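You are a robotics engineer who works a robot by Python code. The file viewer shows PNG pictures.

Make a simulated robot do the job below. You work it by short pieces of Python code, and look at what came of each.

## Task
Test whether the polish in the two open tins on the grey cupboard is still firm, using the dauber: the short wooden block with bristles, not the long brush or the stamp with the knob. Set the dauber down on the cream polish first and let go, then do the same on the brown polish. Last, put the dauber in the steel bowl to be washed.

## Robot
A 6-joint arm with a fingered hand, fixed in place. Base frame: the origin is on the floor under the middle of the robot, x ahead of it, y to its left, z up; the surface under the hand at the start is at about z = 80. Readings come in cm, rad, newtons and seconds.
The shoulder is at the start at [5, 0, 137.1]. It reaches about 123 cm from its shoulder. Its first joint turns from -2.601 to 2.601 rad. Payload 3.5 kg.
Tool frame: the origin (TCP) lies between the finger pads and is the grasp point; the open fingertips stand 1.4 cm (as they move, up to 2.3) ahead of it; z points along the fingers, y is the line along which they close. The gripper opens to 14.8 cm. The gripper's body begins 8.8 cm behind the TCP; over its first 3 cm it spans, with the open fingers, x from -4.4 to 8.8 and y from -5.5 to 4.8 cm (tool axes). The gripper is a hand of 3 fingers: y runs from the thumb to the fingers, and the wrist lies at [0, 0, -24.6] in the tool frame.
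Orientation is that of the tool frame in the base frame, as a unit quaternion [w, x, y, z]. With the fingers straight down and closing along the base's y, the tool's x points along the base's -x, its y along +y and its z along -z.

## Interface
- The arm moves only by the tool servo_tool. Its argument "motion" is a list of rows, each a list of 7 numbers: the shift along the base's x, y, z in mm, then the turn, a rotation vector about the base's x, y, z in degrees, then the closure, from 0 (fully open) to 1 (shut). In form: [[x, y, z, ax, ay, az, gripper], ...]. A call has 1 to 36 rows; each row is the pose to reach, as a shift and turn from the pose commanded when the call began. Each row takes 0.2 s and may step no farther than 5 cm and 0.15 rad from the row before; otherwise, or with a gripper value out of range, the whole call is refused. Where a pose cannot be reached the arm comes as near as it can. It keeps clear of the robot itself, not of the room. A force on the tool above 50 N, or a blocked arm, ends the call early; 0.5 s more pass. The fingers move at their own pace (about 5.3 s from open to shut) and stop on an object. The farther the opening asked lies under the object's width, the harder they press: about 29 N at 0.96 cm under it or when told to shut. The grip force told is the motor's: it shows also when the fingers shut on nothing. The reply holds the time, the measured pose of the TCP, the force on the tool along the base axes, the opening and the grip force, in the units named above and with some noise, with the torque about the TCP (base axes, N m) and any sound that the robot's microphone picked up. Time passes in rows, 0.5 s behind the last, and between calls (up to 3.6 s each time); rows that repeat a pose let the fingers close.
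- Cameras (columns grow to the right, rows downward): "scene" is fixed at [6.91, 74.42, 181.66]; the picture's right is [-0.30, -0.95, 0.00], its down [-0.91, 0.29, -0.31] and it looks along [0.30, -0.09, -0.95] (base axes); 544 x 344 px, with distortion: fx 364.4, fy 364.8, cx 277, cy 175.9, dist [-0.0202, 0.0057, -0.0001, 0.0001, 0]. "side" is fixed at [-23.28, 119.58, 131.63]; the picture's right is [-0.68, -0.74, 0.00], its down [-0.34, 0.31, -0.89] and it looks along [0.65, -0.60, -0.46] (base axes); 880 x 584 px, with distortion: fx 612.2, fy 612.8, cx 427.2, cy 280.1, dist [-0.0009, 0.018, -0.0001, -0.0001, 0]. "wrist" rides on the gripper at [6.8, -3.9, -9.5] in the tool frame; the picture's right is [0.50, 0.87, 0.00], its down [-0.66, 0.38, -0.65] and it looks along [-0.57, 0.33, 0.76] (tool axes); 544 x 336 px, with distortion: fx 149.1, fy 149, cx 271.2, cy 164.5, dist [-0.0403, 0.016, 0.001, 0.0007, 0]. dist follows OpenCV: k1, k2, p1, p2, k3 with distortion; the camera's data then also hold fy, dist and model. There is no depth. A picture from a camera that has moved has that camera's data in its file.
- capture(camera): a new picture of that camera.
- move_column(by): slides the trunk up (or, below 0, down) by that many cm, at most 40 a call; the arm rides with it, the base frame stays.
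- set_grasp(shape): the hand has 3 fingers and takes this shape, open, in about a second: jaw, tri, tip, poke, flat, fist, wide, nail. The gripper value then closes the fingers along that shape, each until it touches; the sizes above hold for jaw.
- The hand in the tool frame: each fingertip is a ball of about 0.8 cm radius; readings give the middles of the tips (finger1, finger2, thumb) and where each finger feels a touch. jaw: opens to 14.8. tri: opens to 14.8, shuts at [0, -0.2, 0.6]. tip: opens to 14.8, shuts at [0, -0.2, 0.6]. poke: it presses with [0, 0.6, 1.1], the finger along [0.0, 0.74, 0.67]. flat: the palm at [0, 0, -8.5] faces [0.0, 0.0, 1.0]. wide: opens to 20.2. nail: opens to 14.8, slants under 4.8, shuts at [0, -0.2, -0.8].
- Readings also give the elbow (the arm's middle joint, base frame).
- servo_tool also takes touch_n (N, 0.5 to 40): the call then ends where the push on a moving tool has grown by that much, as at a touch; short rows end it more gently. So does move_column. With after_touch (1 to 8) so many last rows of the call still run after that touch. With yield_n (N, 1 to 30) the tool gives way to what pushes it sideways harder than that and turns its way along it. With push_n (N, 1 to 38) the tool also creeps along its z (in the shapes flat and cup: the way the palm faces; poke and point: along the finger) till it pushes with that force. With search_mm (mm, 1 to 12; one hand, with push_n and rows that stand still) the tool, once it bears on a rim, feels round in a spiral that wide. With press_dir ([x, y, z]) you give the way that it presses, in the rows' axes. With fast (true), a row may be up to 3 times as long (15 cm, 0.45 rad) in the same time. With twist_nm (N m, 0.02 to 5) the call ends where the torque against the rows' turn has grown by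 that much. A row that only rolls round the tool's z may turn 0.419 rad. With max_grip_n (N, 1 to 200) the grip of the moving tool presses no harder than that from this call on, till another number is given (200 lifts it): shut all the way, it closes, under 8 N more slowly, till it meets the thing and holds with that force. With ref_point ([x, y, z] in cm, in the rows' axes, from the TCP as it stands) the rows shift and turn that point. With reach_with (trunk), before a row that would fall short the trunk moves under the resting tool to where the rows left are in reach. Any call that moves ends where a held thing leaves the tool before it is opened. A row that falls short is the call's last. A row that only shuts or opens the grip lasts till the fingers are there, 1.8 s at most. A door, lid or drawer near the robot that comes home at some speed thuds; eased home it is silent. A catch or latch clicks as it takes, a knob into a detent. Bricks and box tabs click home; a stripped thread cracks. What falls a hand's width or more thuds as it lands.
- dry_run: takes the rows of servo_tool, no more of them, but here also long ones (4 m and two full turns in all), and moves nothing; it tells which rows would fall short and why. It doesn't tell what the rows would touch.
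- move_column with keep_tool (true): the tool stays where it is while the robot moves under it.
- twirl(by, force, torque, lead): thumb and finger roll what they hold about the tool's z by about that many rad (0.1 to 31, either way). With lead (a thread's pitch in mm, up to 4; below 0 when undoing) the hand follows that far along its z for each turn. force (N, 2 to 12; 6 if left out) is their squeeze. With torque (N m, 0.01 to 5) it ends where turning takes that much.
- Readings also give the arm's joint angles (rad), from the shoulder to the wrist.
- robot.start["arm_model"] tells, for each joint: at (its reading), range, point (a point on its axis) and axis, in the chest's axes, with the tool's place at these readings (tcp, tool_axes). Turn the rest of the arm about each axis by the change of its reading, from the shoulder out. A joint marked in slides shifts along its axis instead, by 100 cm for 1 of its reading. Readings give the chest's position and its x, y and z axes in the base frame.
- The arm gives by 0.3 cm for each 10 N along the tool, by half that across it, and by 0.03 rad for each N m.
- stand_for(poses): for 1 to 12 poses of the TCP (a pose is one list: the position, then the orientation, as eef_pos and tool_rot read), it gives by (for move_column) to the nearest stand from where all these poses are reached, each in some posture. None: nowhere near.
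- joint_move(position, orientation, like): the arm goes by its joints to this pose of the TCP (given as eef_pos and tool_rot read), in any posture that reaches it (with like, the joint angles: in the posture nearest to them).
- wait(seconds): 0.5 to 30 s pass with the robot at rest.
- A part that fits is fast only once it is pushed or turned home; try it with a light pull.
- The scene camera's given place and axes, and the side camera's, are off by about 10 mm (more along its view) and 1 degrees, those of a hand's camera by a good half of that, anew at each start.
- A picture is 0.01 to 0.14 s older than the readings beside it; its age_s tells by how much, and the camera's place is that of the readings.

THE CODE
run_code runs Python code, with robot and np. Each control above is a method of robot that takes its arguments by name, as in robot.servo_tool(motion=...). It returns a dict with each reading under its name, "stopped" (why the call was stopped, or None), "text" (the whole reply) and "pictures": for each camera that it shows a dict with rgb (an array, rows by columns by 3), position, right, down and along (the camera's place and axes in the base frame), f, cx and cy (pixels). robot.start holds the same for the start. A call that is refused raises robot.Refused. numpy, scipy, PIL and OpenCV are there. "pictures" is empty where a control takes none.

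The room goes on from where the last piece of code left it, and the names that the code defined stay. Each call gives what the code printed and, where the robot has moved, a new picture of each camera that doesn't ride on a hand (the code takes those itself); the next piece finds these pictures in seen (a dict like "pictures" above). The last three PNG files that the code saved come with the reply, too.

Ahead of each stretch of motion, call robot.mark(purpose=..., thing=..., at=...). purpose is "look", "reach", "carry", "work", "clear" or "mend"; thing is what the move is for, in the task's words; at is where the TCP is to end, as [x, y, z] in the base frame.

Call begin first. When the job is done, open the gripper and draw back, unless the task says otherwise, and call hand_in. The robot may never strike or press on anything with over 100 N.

Request:
begin()

```text
The code runs in /workdir/runs/start0.
time_s: 0.0
eef_pos: [62.03, 38.5, 112.55]
tool_rot: [-0.001, -0.001, 1.0, -0.001]
force: [0.1, 0.0, -0.3]
torque: [-0.03, -0.01, -0.02]
width: 14.81
grip_force: 0.0
shape: jaw
fingertips: [[7.14, 4.18, 0.59], [-7.11, 4.05, 0.66], [-0.02, -8.17, 0.6]]
joint angles: [-0.595, 0.0, 0.122, 0.127, 0.0, -1.571, -0.976]
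elbow: [53.9, 33.01, 137.35]
trunk travel left (down, up): [-88.6, 8.4]
chest position: [-0.1, 0.02, 137.13]
chest axes: [[1.0, 0.0, 0.0], [0.0, 1.0, -0.0001], [0.0, 0.0001, 1.0]]
at 0 s; pictures: scene, side
```

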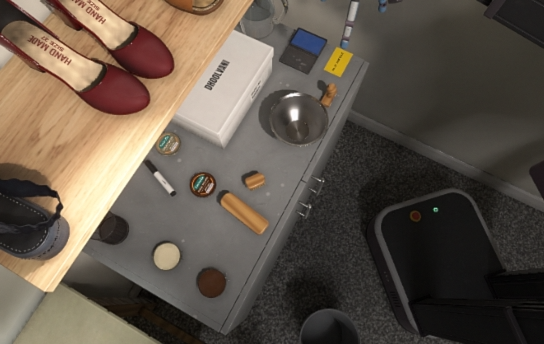

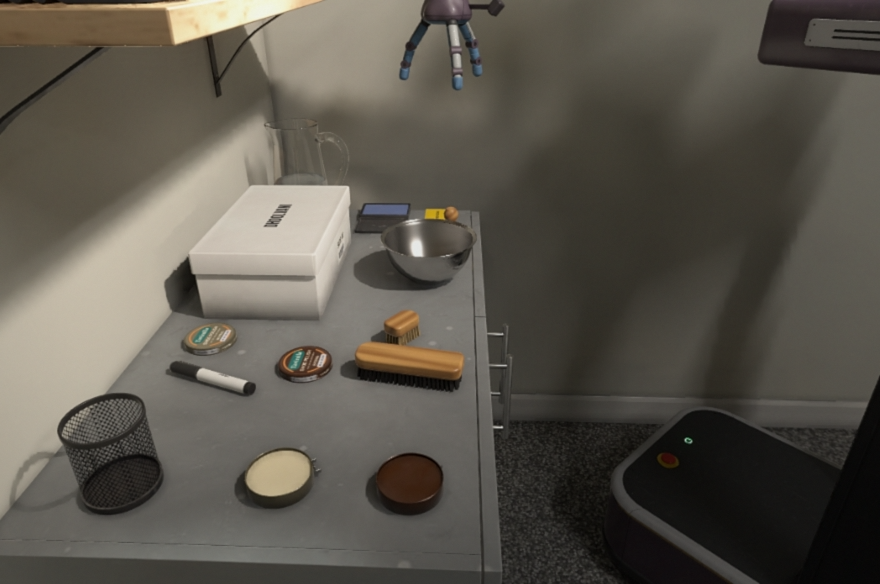

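```python
import cv2, json
from PIL import Image
print(robot.start.keys())
print(robot.start['text'])
print(robot.start['arm_model'])
P={}
for c in ['scene','side','wrist']:
    r=robot.capture(camera=c)
    P[c]=r['pictures'][c]
    print(c,{k:v for k,v in P[c].items() if k!='rgb'})
def crop(p,box,s,name):
    im=Image.fromarray(np.asarray(p['rgb']).astype(np.uint8)).crop(box)
    im=im.resize((im.width*s,im.height*s),Image.BICUBIC); im.save(name)
crop(P['scene'],(140,80,350,310),5,'a.png')
crop(P['side'],(230,200,500,530),4,'b.png')
crop(P['wrist'],(0,0,544,336),2,'c.png')
```

```text
dict_keys(['stopped', 'text', 'time_s', 'eef_pos', 'tool_rot', 'force', 'torque', 'width', 'grip_force', 'shape', 'fingertips', 'joint angles', 'elbow', 'trunk travel left (down, up)', 'chest position', 'chest axes', 'pictures', 'arm_model'])
time_s: 0.0
eef_pos: [62.03, 38.5, 112.55]
tool_rot: [-0.001, -0.001, 1.0, -0.001]
force: [0.1, 0.0, -0.3]
torque: [-0.03, -0.01, -0.02]
width: 14.81
grip_force: 0.0
shape: jaw
fingertips: [[7.14, 4.18, 0.59], [-7.11, 4.05, 0.66], [-0.02, -8.17, 0.6]]
joint angles: [-0.595, 0.0, 0.122, 0.127, 0.0, -1.571, -0.976]
elbow: [53.9, 33.01, 137.35]
trunk travel left (down, up): [-88.6, 8.4]
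chest position: [-0.1, 0.02, 137.13]
chest axes: [[1.0, 0.0, 0.0], [0.0, 1.0, -0.0001], [0.0, 0.0001, 1.0]]
{'at': [-0.59463, 0.0, 0.12147, 0.12671, -0.00017, -1.5708, -0.97616], 'range': [[-2.56563, 2.56563], [0.0, 0.0], [0.0, 0.27925], [0.0, 0.27925], [-2.86234, 2.86234], [-2.00713, 2.00713], [-3.00197, 3.00197]], 'point': [[5.0, -0.01, -10.99], [5.0, -0.02, 0.01], [41.58, 24.72, 0.01], [53.73, 32.94, 0.01], [53.73, 32.94, 0.01], [62.01, 38.54, 0.01], [62.01, 38.54, -6.49]], 'axis': [[0.0, 0.0001, -1.0], [0.0, 0.0, 0.0], [0.8283, 0.5602, 0.0], [0.8283, 0.5602, 0.0], [0.8283, 0.5602, 0.0], [0.5602, -0.8283, 0.0], [0.0, 0.0, -1.0]], 'slides': [False, False, True, True, False, False, False], 'tcp': [62.01, 38.54, -24.56], 'tool_axes': [[-1.0, 0.0, 0.0], [0.0, 1.0, 0.0], [0.0, 0.0, -1.0]]}
scene {'position': array([  6.91,  74.42, 181.66]), 'right': array([-0.3025, -0.9531,  0.    ]), 'down': array([-0.9054,  0.2874, -0.3125]), 'along': array([ 0.2978, -0.0945, -0.9499]), 'f': 364.4, 'cx': 277.0, 'cy': 175.9, 'fy': 364.8, 'dist': array([-0.0202,  0.0057, -0.0001,  0.0001,  0.    ]), 'model': 'radial', 'age_s': 0.029}
side {'position': array([-23.28, 119.58, 131.63]), 'right': array([-0.6763, -0.7367,  0.    ]), 'down': array([-0.3383,  0.3106, -0.8883]), 'along': array([ 0.6544, -0.6007, -0.4592]), 'f': 612.2, 'cx': 427.2, 'cy': 280.1, 'fy': 612.8, 'dist': array([-0.0009,  0.018 , -0.0001, -0.0001,  0.    ]), 'model': 'radial', 'age_s': 0.052}
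wrist {'position': array([ 55.33,  34.58, 121.98]), 'right': array([-0.4991,  0.8665, -0.001 ]), 'down': array([0.656 , 0.3785, 0.653 ]), 'along': array([ 0.5663,  0.3252, -0.7574]), 'f': 149.1, 'cx': 271.2, 'cy': 164.5, 'fy': 149.0, 'dist': array([-0.0403,  0.016 ,  0.001 ,  0.0007,  0.    ]), 'model': 'radial', 'age_s': 0.035}
at 0 s; pictures: a.png, b.png, c.png
```

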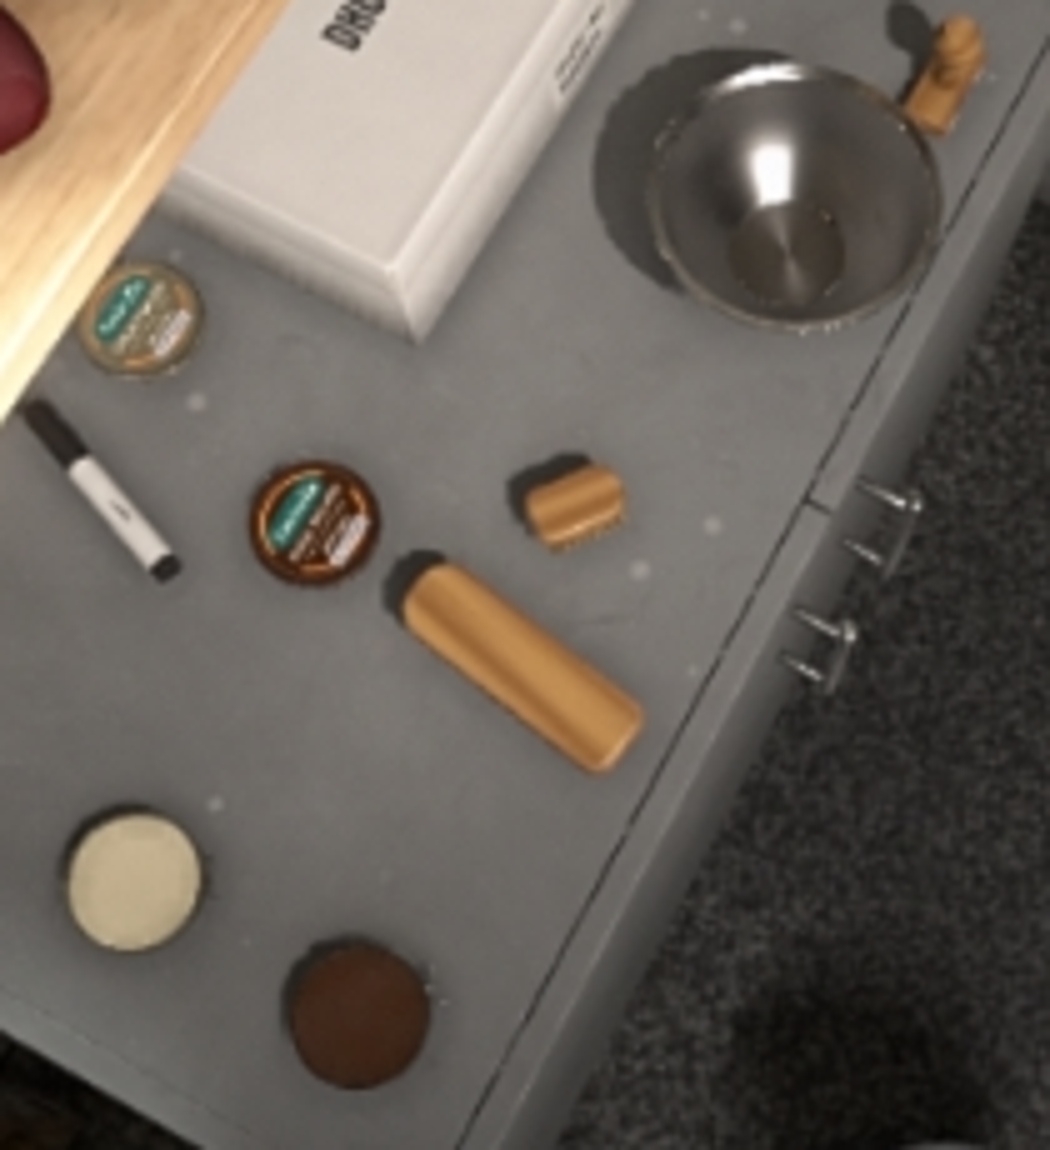

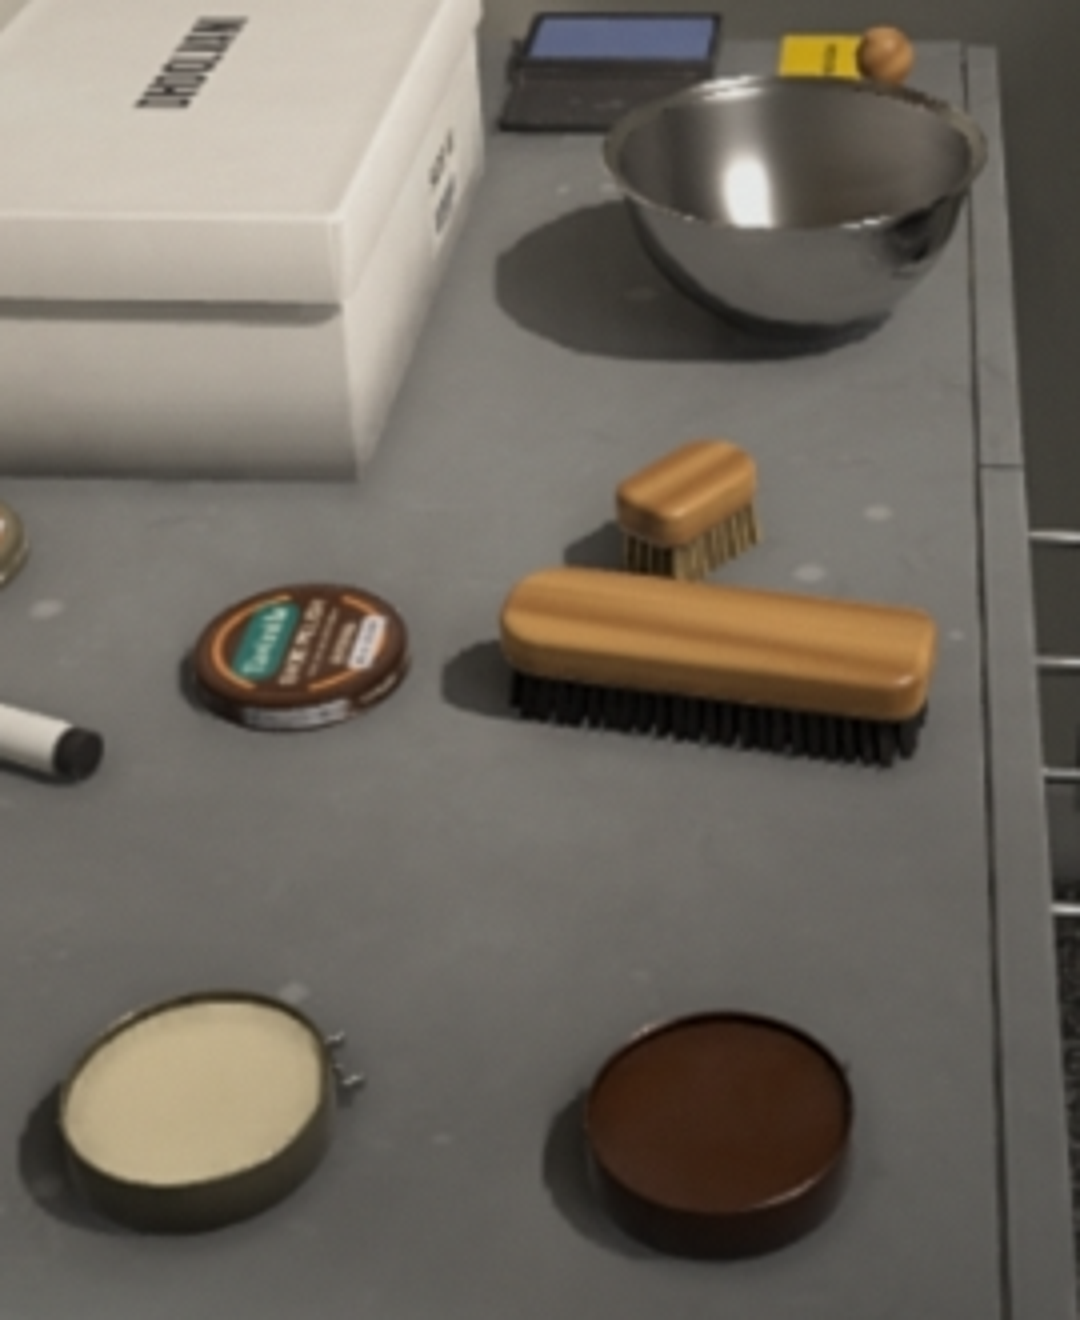

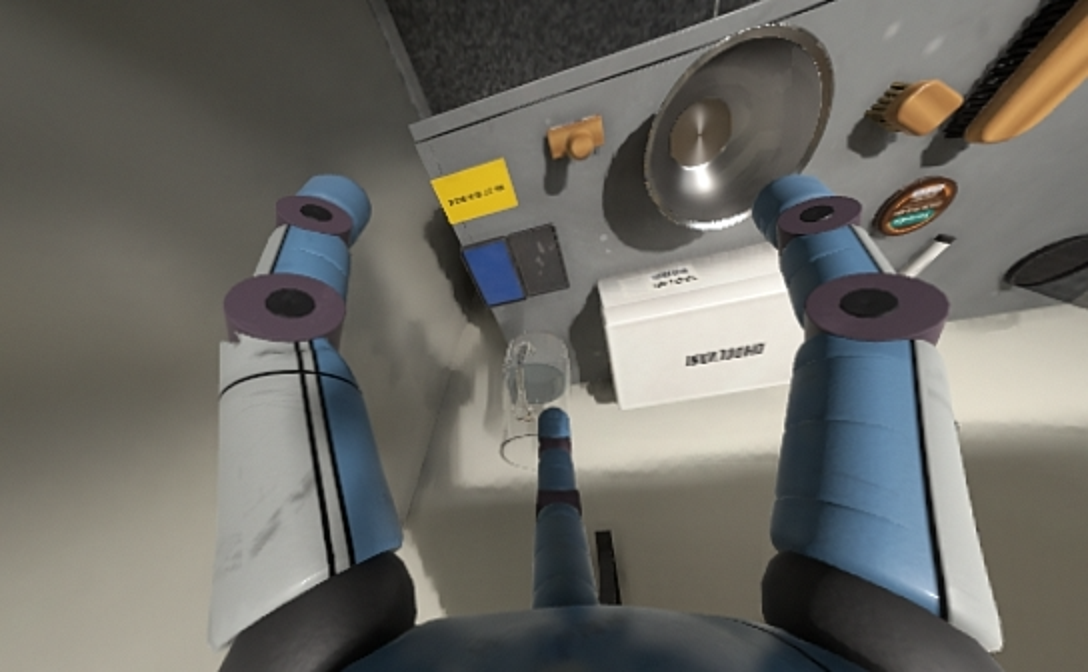

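```python
from scipy.spatial.transform import Rotation as Rot
from scipy.optimize import least_squares
def Kof(p): return np.array([[p['f'],0,p['cx']],[0,p['fy'],p['cy']],[0,0,1.]])
def Rof(p): return np.array([p['right'],p['down'],p['along']],float)
def ray(p,uv):
    n=cv2.undistortPointsIter(np.array([[uv]],float),Kof(p),np.array(p['dist'],float),None,None,(3,100,1e-9))[0,0] if hasattr(cv2,'undistortPointsIter') else cv2.undistortPoints(np.array([[uv]],float),Kof(p),np.array(p['dist'],float))[0,0]
    d=Rof(p).T@np.array([n[0],n[1],1]); return np.array(p['position'],float),d/np.linalg.norm(d)
def proj(p,X):
    X=np.atleast_2d(np.array(X,float)); c=(X-p['position'])@Rof(p).T
    uv,_=cv2.projectPoints(c,np.zeros(3),np.zeros(3),Kof(p),np.array(p['dist'],float)); return uv[:,0]
def onz(p,uv,z):
    o,d=ray(p,uv); return o+d*(z-o[2])/d[2]
def tri(obs):
    A=np.zeros((3,3));b=np.zeros(3);rs=[]
    for p,uv in obs:
        o,d=ray(p,uv);M=np.eye(3)-np.outer(d,d);A+=M;b+=M@o;rs.append((o,M))
    X=np.linalg.solve(A,b); return X,[round(float(np.linalg.norm(M@(X-o))),2) for o,M in rs]
np.set_printoptions(precision=2,suppress=True)
sc=lambda x,y:(140+(x+.5)/5-.5,80+(y+.5)/5-.5)
sd=lambda x,y:(230+(x+.5)/4-.5,200+(y+.5)/4-.5)
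wr=lambda x,y:((x+.5)/2-.5,(y+.5)/2-.5)
S,D,W=P['scene'],P['side'],P['wrist']
for n,a,b in [('cream',sc(134,881),sd(194,1092)),('brown',sc(359,1015),sd(720,1112)),('dauber',sc(574,500),sd(686,478)),('spot1',sc(712,524),sd(877,513)),('spot2',sc(640,570),sd(809,573)),('spot3',sc(197,401),sd(46,608)),('spot4',sc(215,803),sd(294,991)),('boxb',sc(417,343),sd(358,476)),('boxt',sc(393,267),sd(335,216)),('bowl',sc(795,197),sd(795,152)),('knob',sc(960,42),sd(885,55)),('lid',sc(315,520),sd(302,645)),('shelfc_top',(50,291),(167,8))]:
    print(n,*tri([(S,a),(D,b)]))
print('wrist spots',onz(W,wr(891,30),80),onz(W,wr(935,45),80))
crop(D,(380,0,520,100),7,'a.png')
crop(S,(270,0,400,130),7,'b.png')
crop(W,(380,0,544,140),6,'c.png')
q=robot.start['tool_rot'];R0=Rot.from_quat([q[1],q[2],q[3],q[0]])
tips=R0.apply(robot.start['fingertips'])+robot.start['eef_pos']
print(tips,proj(D,tips),proj(S,tips),proj(W,tips))
```

```text
cream [24.76 98.75 82.82] [0.99, 0.99]
brown [14.32 89.01 83.22] [1.06, 1.06]
dauber [37.28 70.5  85.16] [0.96, 0.96]
spot1 [34.53 63.29 81.87] [0.99, 0.99]
spot2 [33.22 68.03 81.84] [0.95, 0.95]
spot3 [51.13 89.65 81.32] [0.99, 0.99]
spot4 [27.74 93.93 81.42] [1.06, 1.06]
boxb [50.51 76.41 81.84] [0.97, 0.97]
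boxt [50.2  76.32 93.23] [0.79, 0.79]
bowl [49.26 53.86 89.53] [0.86, 0.86]
knob [56.31 41.34 88.71] [0.79, 0.79]
lid [41.54 84.71 82.26] [1.01, 1.01]
shelfc_top [ 16.82 104.04 129.28] [0.12, 0.12]
wrist spots [35.15 62.88 80.  ] [33.7  67.93 80.  ]
[[ 54.88  42.66 111.97]
 [ 69.13  42.56 111.87]
 [ 62.07  30.33 111.97]] [[449.09  90.76]
 [396.75  80.95]
 [468.7   77.71]] [[345.55  41.83]
 [324.66  -4.65]
 [382.81   5.22]] [[377.53 109.24]
 [271.53 209.49]
 [168.72 110.26]]
at 0 s; pictures: a.png, b.png, c.png
```

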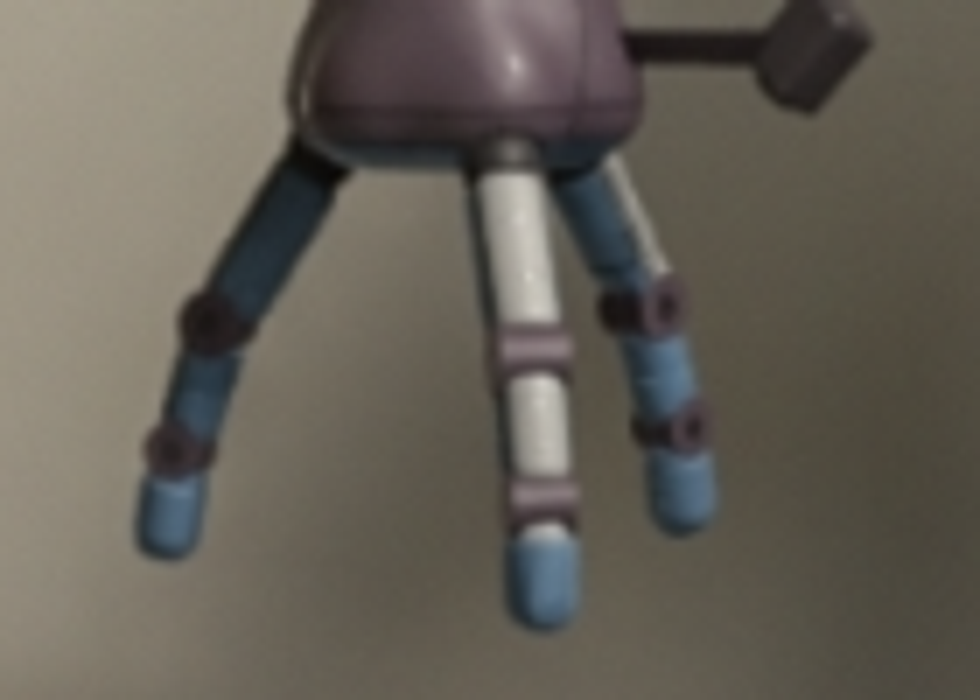

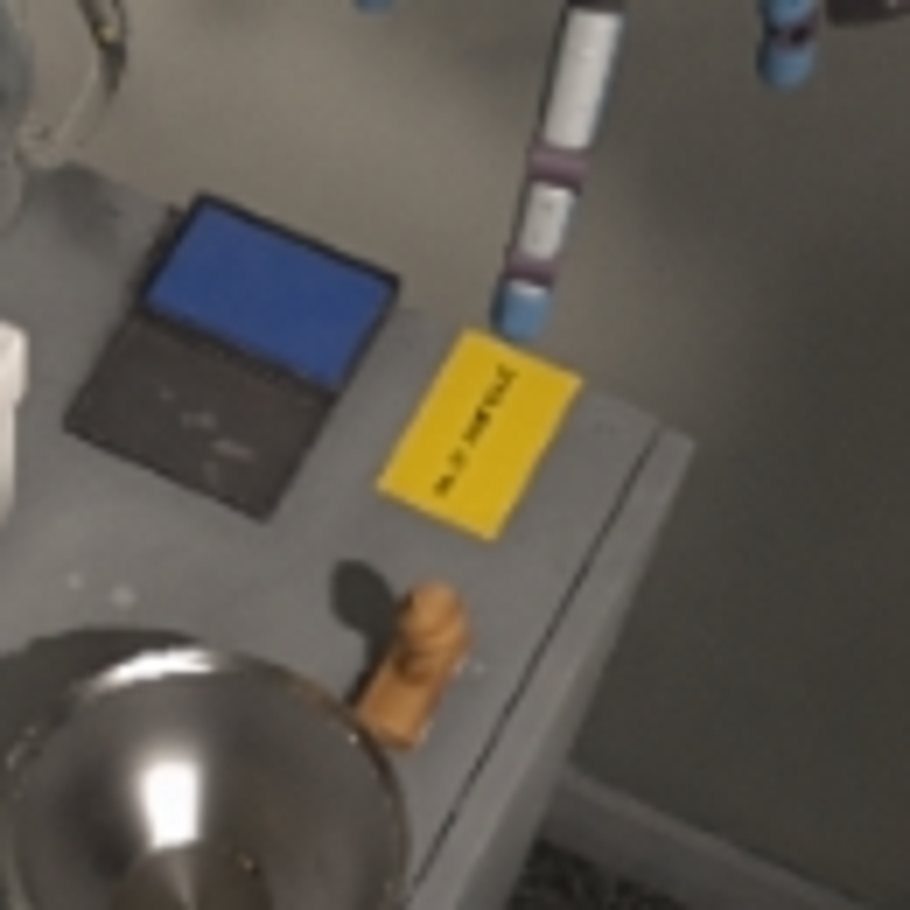

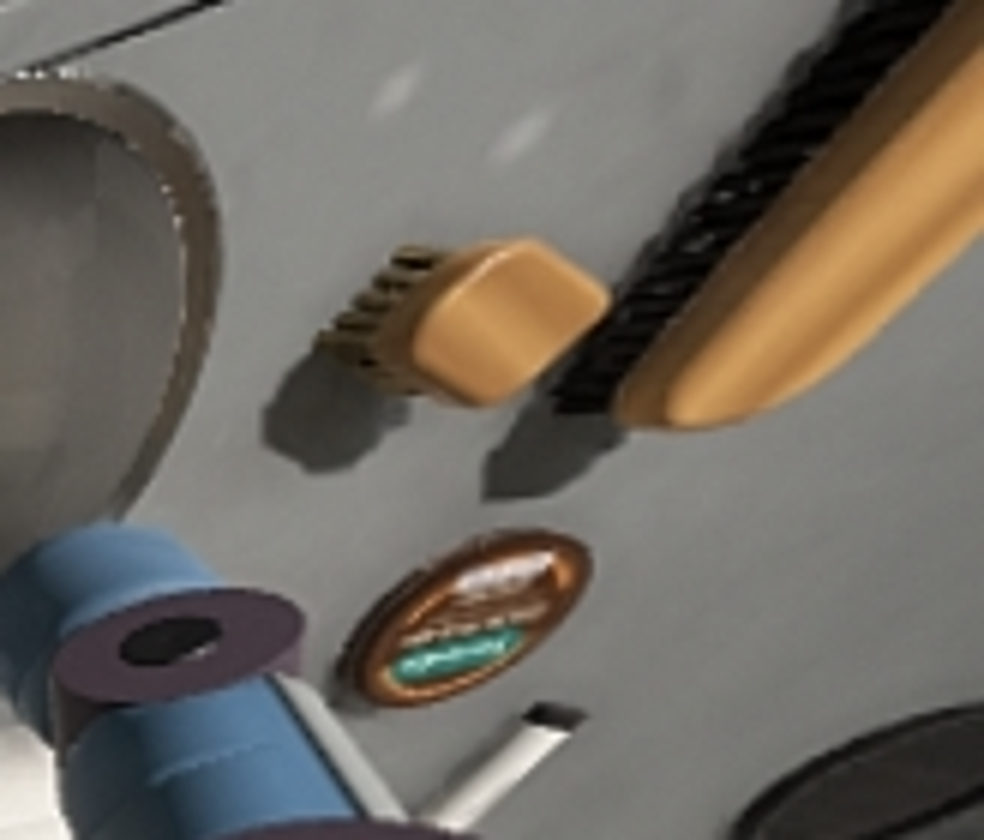

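```python
def avgcap(c,n=6):
    ps=[robot.capture(camera=c)['pictures'][c] for i in range(n)]
    p=dict(ps[-1]); p['rgb']=np.mean([np.asarray(x['rgb'],float) for x in ps],0)
    for k in ['position','right','down','along']: p[k]=np.mean([x[k] for x in ps],0)
    return p
S,D,W=avgcap('scene'),avgcap('side'),avgcap('wrist')
crop(W,(130,40,310,230),6,'a.png')
crop(W,(350,60,480,180),7,'b.png')
crop(D,(340,190,500,260),7,'c.png')
```

```text
at 0 s; pictures: a.png, b.png, c.png
```

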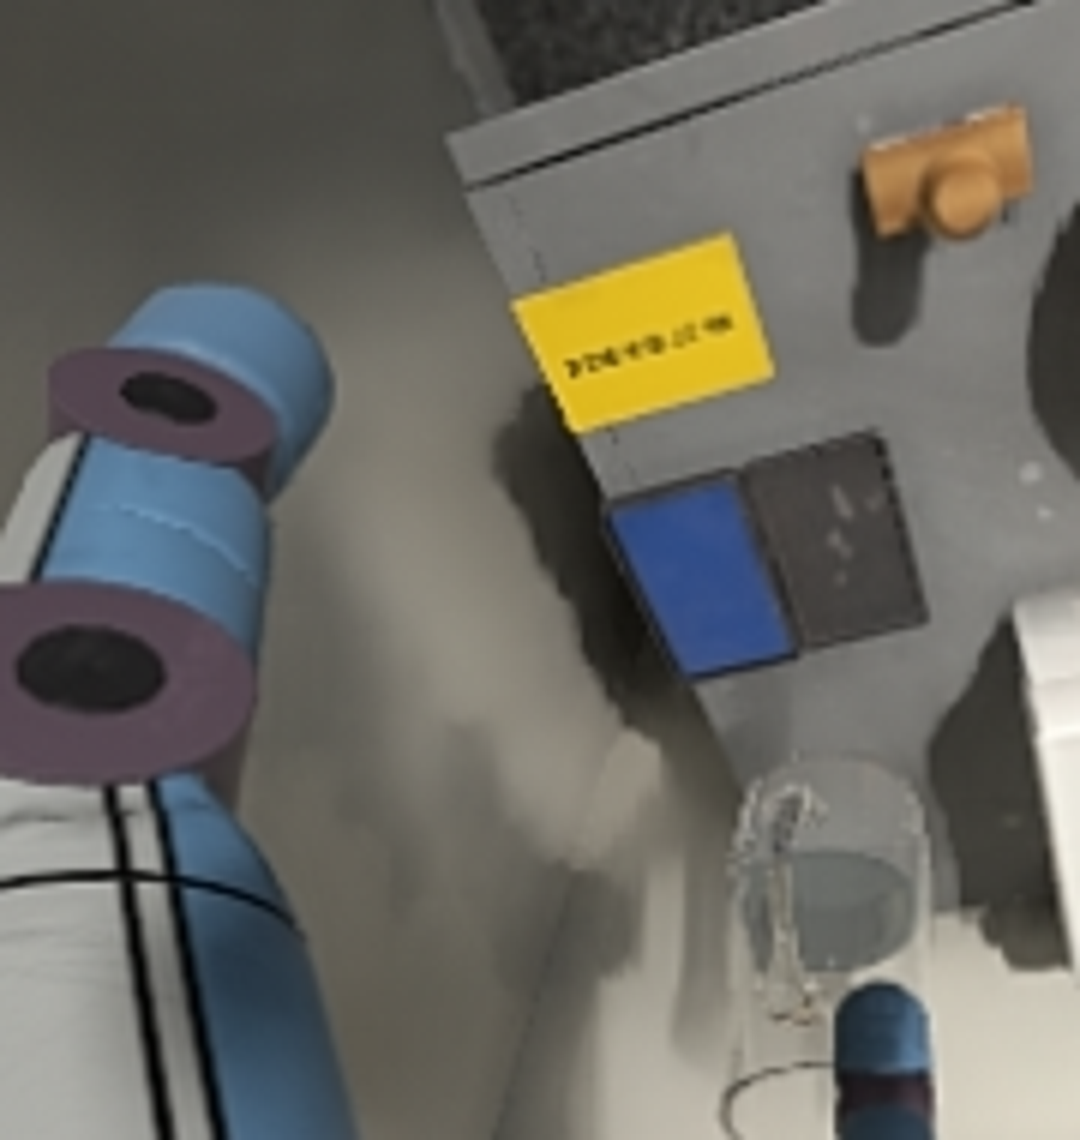

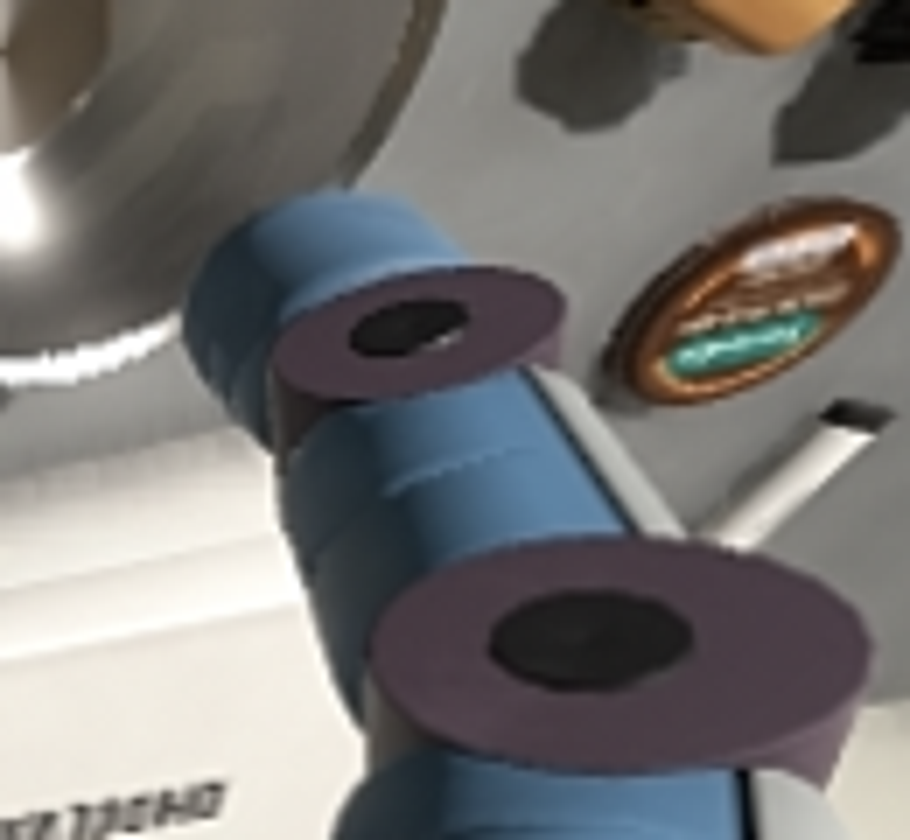

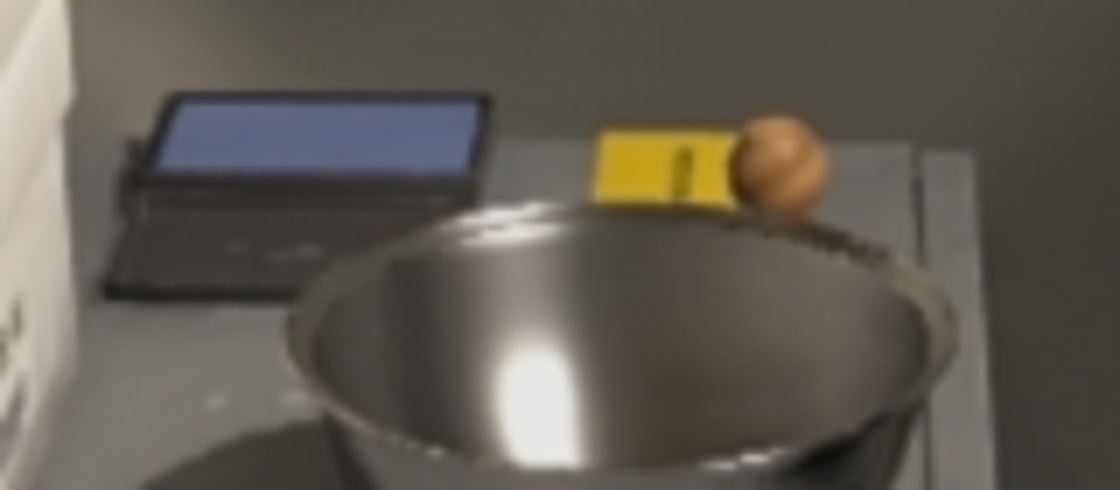

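```python
def cv(x0,y0,s): return lambda x,y:(x0+(x+.5)/s-.5,y0+(y+.5)/s-.5)
s7=cv(270,0,7); d7=cv(380,0,7); w6=cv(380,0,6); wa=cv(130,40,6); wb=cv(350,60,7); dc=cv(340,190,7)
views={'S':(S,0),'D':(D,1),'W':(W,2)}
# name: (obs, kind) kind: 'plane' / 'free' / fixed xyz
pts={
'spot1':([('S',sc(712,524)),('D',sd(877,513)),('W',w6(396,91))],'plane'),
'spot2':([('S',sc(640,570)),('D',sd(809,573)),('W',w6(521,136))],'plane'),
'spot3':([('S',sc(197,401)),('D',sd(46,608))],'plane'),
'spot4':([('S',sc(215,803)),('D',sd(294,991))],'plane'),
'spot5':([('S',s7(123,596)),('W',wa(1030,472))],'plane'),
'spot6':([('S',s7(75,580)),('W',wa(1045,513)),('D',dc(215,402))],'plane'),
'boxb':([('S',sc(417,343)),('D',sd(358,476))],'plane'),
'boxt':([('S',sc(393,267)),('D',sd(335,216))],'free'),
'y1':([('S',s7(583,379)),('W',wa(511,301))],'plane'),
'y2':([('S',s7(468,327)),('W',wa(576,434)),('D',dc(600,131))],'plane'),
'y3':([('S',s7(375,488)),('W',wa(776,375))],'plane'),
'y4':([('S',s7(493,541)),('W',wa(731,231))],'plane'),
'corner':([('S',s7(695,440)),('W',wa(445,135)),('D',dc(974,150))],'free'),
'knob':([('S',s7(435,614)),('W',wa(963,201)),('D',dc(780,165))],'free'),
'cream':([('S',sc(134,881)),('D',sd(194,1094))],'free'),
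'brown':([('S',sc(359,1015)),('D',sd(720,1112))],'free'),
'blue1':([('S',s7(393,286)),('W',wa(610,515)),('D',dc(482,101))],'free'),
'blue2':([('S',s7(207,203)),('W',wa(693,677)),('D',dc(179,99))],'free'),
'f1':([('S',s7(521,314)),('D',d7(544,596))],tips[0]),
'f2':([('D',d7(168,530)),('W',wa(881,1024))],tips[1]),
'th':([('S',s7(786,63)),('D',d7(682,503))],tips[2]),
}
def corr(p,v):
    R=Rof(p); u,_,vt=np.linalg.svd(R); R=u@vt
    q=dict(p); q['position']=np.array(p['position'])+R.T@v[:3]
    R2=Rot.from_rotvec(v[3:]).as_matrix()@R
    q['right'],q['down'],q['along']=R2; return q
def BA(zprior=(80,1.0),verbose=True):
    names=[n for n in pts if isinstance(pts[n][1],str)]
    x0=np.concatenate([np.zeros(18),[80.]]+[tri([(views[v][0],uv) for v,uv in pts[n][0]])[0] for n in names])
    def res(x,out=False):
        cams={k:corr(p,x[6*i:6*i+6]) for k,(p,i) in views.items()}
        r=[]
        for i,s in enumerate([1,1,.55]):
            r+=list(x[6*i:6*i+3]/(np.array([.7,.7,1.2])*s))+list(x[6*i+3:6*i+6]/(np.radians(.7)*s))
        r.append((x[18]-zprior[0])/zprior[1])
        for n,(obs,kind) in pts.items():
            X=x[19+3*names.index(n):][:3] if n in names else kind
            if isinstance(kind,str) and kind=='plane': r.append((X[2]-x[18])/.05)
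            e=[proj(cams[v],X)[0]-uv for v,uv in obs]
            for k in e: r+=list(k/.5)
            if out: print(n,X,np.round(e,1).tolist())
        return np.array(r)
    s=least_squares(res,x0,loss='soft_l1',f_scale=2,x_scale='jac')
    if verbose: res(s.x,True)
    cov=np.linalg.inv(s.jac.T@s.jac)
    print('z',s.x[18],np.sqrt(cov[18,18]))
    for i in range(3): print(s.x[6*i:6*i+3],np.degrees(s.x[6*i+3:6*i+6]))
    return s.x
X=BA()
Sc,Dc,Wc=corr(S,X[:6]),corr(D,X[6:12]),corr(W,X[12:18])
crop(S,(235,163,275,198),24,'a.png')
crop(D,(375,300,430,355),18,'b.png')
crop(W,(425,30,490,80),15,'c.png')
```

```text
spot1 [35.85 62.52 80.1 ] [[0.1, 0.1], [0.0, -0.1], [0.1, 0.1]]
spot2 [34.5  67.34 80.11] [[-0.1, -0.2], [0.1, 0.0], [0.1, 0.1]]
spot3 [51.92 89.56 80.1 ] [[-0.1, 0.2], [0.0, -0.2]]
spot4 [28.44 93.59 80.12] [[0.2, -0.0], [-0.1, 0.1]]
spot5 [67.16 51.   80.1 ] [[0.2, -0.2], [0.3, 0.1]]
spot6 [68.52 52.95 80.09] [[-0.0, 0.0], [0.2, 0.0], [0.0, -0.4]]
boxb [51.85 76.02 80.13] [[0.3, -0.3], [-0.1, 0.4]]
boxt [51.37 76.09 91.89] [[-0.2, -0.1], [0.1, 0.0]]
y1 [72.1  26.65 80.11] [[0.1, 0.2], [-0.0, 0.1]]
y2 [76.43 30.99 80.13] [[-0.2, 0.1], [-0.4, 0.1], [0.0, 0.6]]
y3 [69.24 38.1  80.11] [[0.1, 0.1], [0.0, 0.1]]
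y4 [64.95 33.82 80.11] [[0.1, 0.2], [-0.0, 0.2]]
corner [67.45 22.61 79.95] [[0.4, 0.3], [0.1, 0.3], [0.0, -0.0]]
knob [58.62 40.22 86.73] [[-0.4, 0.1], [-0.3, -0.6], [-0.4, -0.2]]
cream [25.35 98.48 81.63] [[-0.2, -0.1], [0.1, 0.0]]
brown [15.01 88.47 81.85] [[0.2, 0.1], [-0.1, -0.0]]
blue1 [78.79 34.02 81.43] [[0.1, -0.2], [0.2, 0.1], [0.1, 0.1]]
blue2 [85.63 41.26 81.56] [[-0.5, 0.1], [-0.3, -0.3], [0.0, -0.2]]
f1 [ 54.88  42.66 111.97] [[-0.0, 0.0], [-0.1, -0.0]]
f2 [ 69.13  42.56 111.87] [[0.5, -0.1], [-0.1, -0.2]]
th [ 62.07  30.33 111.97] [[-0.1, -0.3], [-0.3, 0.1]]
z 80.11065363817245 0.23255496706432843
[-0.12 -0.76  0.23] [ 0.22 -0.65  0.81]
[-0.38 -0.03  0.96] [ 0.37  0.56 -0.14]
[-0.59 -0.07  0.33] [ 0.27 -0.09 -0.1 ]
at 0 s; pictures: a.png, b.png, c.png
```

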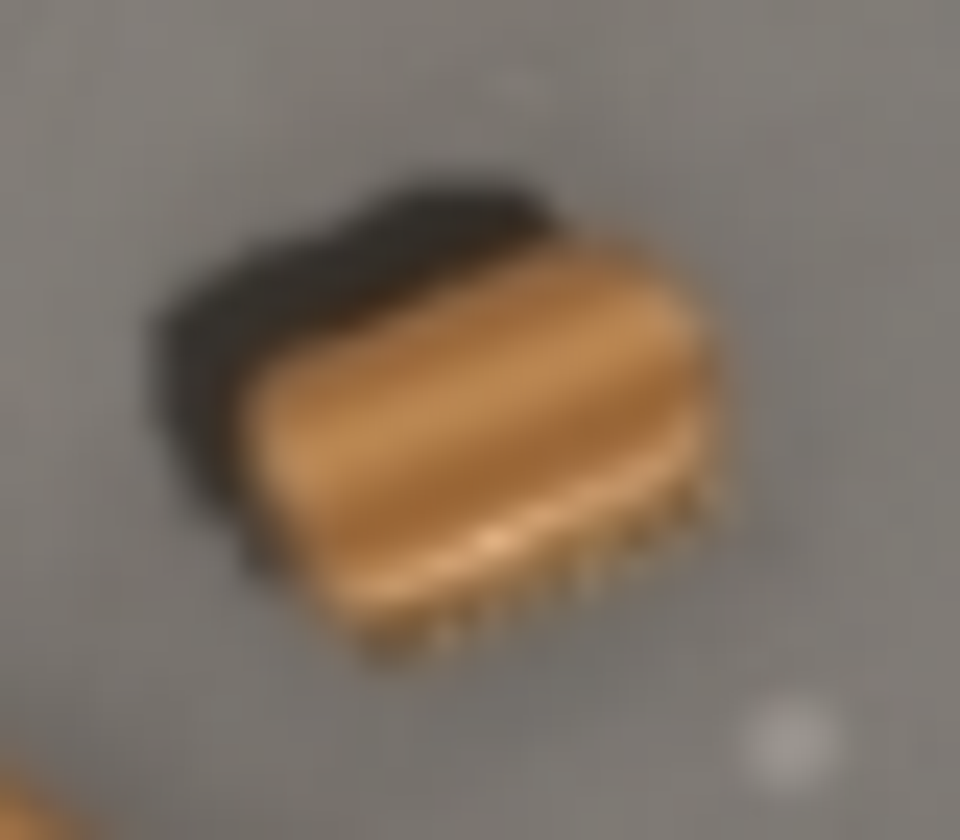

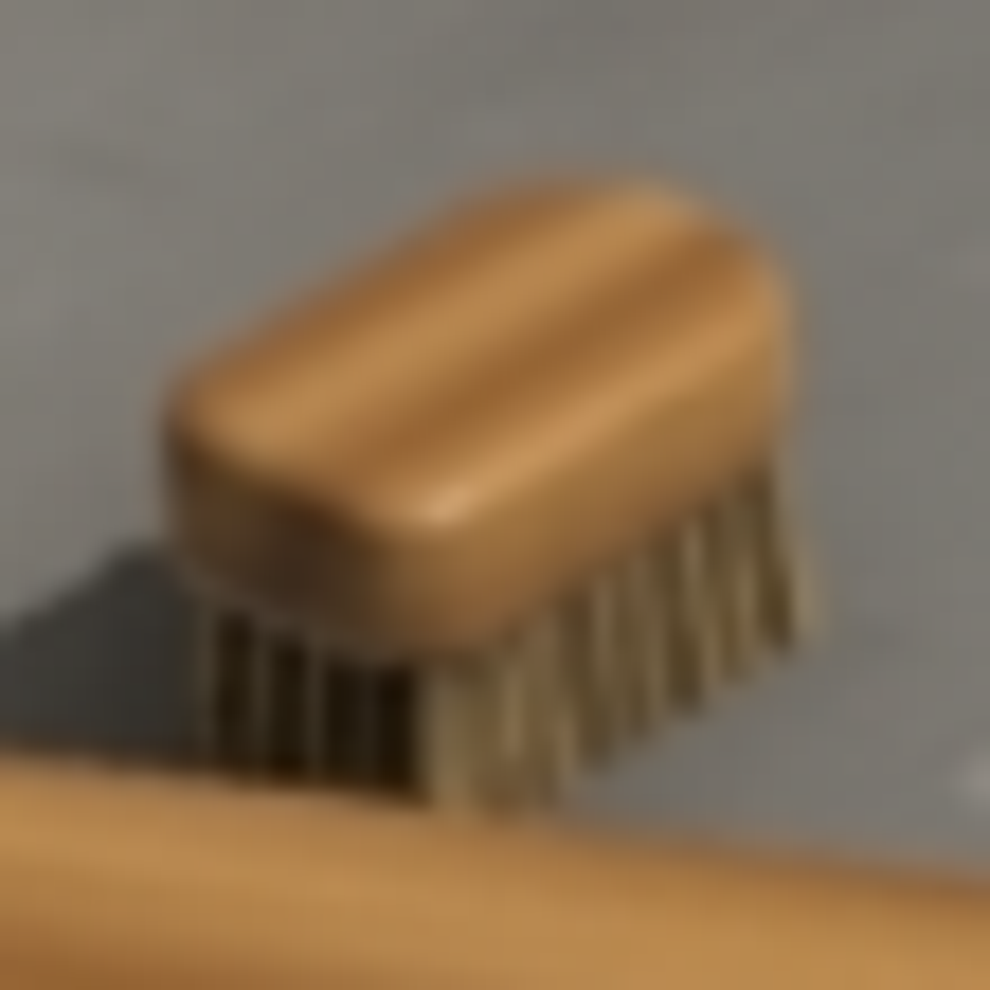

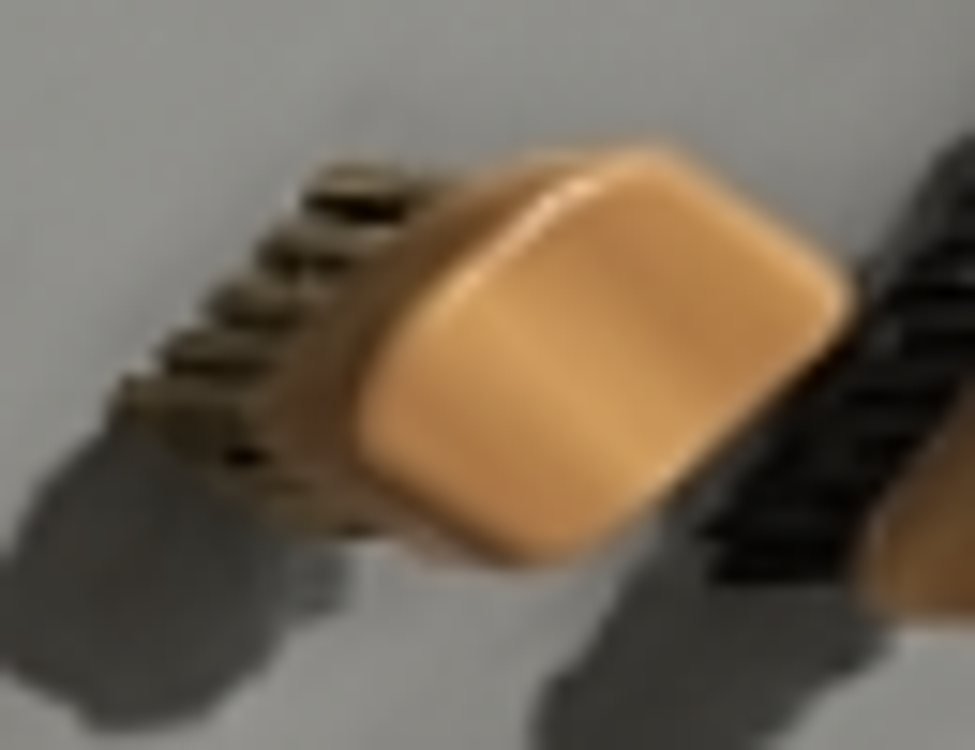

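```python
a_=cv(235,163,24);b_=cv(375,300,18);c_=cv(425,30,15)
print('top centre',*tri([(Sc,a_(480,412)),(Dc,b_(478,345)),(Wc,c_(598,362))]))
for z in [83.6]:
    print('S',[onz(Sc,a_(*u),z) for u in [(225,385),(640,210),(735,440),(335,630)]])
    print('D',[onz(Dc,b_(*u),z) for u in [(140,410),(570,135),(820,270),(420,560)]])
    print('W',[onz(Wc,c_(*u),z) for u in [(540,590),(310,440),(640,130),(870,290)]])
print('bristle feet',[onz(Dc,b_(*u),80.1) for u in [(820,640),(560,795)]],[onz(Wc,c_(*u),80.1) for u in [(315,170),(100,420)]])
# silhouette fit of rounded box
def rbox(c,yaw,L,Wd,z0,z1,r=.5):
    P_=[]
    dirs=np.array([[np.cos(a)*np.cos(e),np.sin(a)*np.cos(e),np.sin(e)] for a in np.linspace(0,2*np.pi,24,endpoint=False) for e in np.linspace(-1.57,1.57,9)])
    for sx in(-1,1):
        for sy in(-1,1):
            for z in(z0+r,z1-r): P_.append(np.array([sx*(L/2-r),sy*(Wd/2-r),z])+r*dirs)
    P_=np.vstack(P_); return Rot.from_euler('z',yaw,degrees=True).apply(P_)+[c[0],c[1],0]
def sil_res(cam,X3,uvs):
    h=cv2.convexHull((proj(cam,X3)).astype(np.float32))
    return [cv2.pointPolygonTest(h,(float(u),float(v)),True) for u,v in uvs]
sil=[(Sc,[a_(*u) for u in [(232,400),(265,350),(400,300),(560,238),(640,245),(715,335),(722,430),(690,480),(520,565),(370,625),(310,580),(245,470)]]),
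(Dc,[b_(*u) for u in [(162,420),(190,370),(330,280),(480,185),(570,165),(670,182),(770,255),(795,330),(780,440),(640,545),(500,640),(400,660),(290,625),(190,575),(165,500)]]),
(Wc,[c_(*u) for u in [(660,142),(760,205),(852,290),(820,350),(690,470),(570,560),(500,568),(400,535),(280,460),(265,400),(340,300),(440,200),(530,150)]])]
f=lambda x:np.concatenate([sil_res(c,rbox(x[:2],*x[2:]),u) for c,u in sil])
s=least_squares(f,[38.4,70,-82,5,3.2,82,84,.5],diff_step=1e-3);print(s.x,np.round(s.fun,1))
daub=s.x
print('long brush',[onz(Sc,sc(*u),84) for u in [(440,556),(398,610),(597,777),(650,712)]], tri([(Sc,sc(523,662)),(Dc,sd(720,625))]))
print('shelf',tri([(Sc,(50,291)),(Dc,(167,8))]),[onz(Sc,u,129) for u in [(50,291),(150,150),(252,0),(0,263)]],[onz(Dc,u,126) for u in [(172,44),(325,0),(0,45)]])
crop(D,(230,435,460,525),5,'a.png')
crop(S,(140,230,240,310),11,'b.png')
crop(S,(260,85,340,155),12,'c.png')
```

```text
top centre [38.36 69.98 83.76] [0.07, 0.06, 0.07]
S [array([39.65, 72.72, 83.6 ]), array([40.33, 67.44, 83.6 ]), array([37.28, 67.17, 83.6 ]), array([36.4 , 72.29, 83.6 ])]
D [array([39.64, 72.59, 83.6 ]), array([40.66, 67.09, 83.6 ]), array([37.52, 67.  , 83.6 ]), array([36.31, 72.36, 83.6 ])]
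W [array([39.64, 72.79, 83.6 ]), array([40.36, 67.82, 83.6 ]), array([37.04, 67.51, 83.6 ]), array([36.37, 72.18, 83.6 ])]
bristle feet [array([37.34, 67.22, 80.1 ]), array([37.03, 70.38, 80.1 ])] [array([37.51, 67.19, 80.1 ]), array([40.32, 67.87, 80.1 ])]
[ 38.38  69.95 -81.74   5.54   3.51  81.84  84.34   1.12] [-0.6 -0.7 -0.2  0.1 -0.1 -0.7  0.2  0.6  0.5  0.4  0.7  0.1 -0.2  0.1
  0.4  0.1  0.4 -0.5  0.2  0.6  0.1  0.  -0.2  0.2  0.  -0.6  0.1 -0.2
 -0.3 -0.3  0.3  0.3 -0.3  0.2  0.3  0.1  0.1 -0.1 -0.3 -0.3]
long brush [array([37.39, 78.  , 84.  ]), array([35.08, 80.99, 84.  ]), array([23.09, 73.08, 84.  ]), array([25.64, 69.35, 84.  ])] (array([30.39, 75.2 , 83.55]), [0.01, 0.01])
shelf (array([ 17.13, 103.94, 128.53]), [0.31, 0.31]) [array([ 16.92, 103.35, 129.  ]), array([ 33.54,  86.15, 129.  ]), array([ 57.08,  63.06, 129.  ]), array([ 22.76, 109.68, 129.  ])] [array([ 23.41, 101.96, 126.  ]), array([ 58.66,  65.73, 126.  ]), array([ 30.75, 110.9 , 126.  ])]
at 0 s; pictures: a.png, b.png, c.png
```

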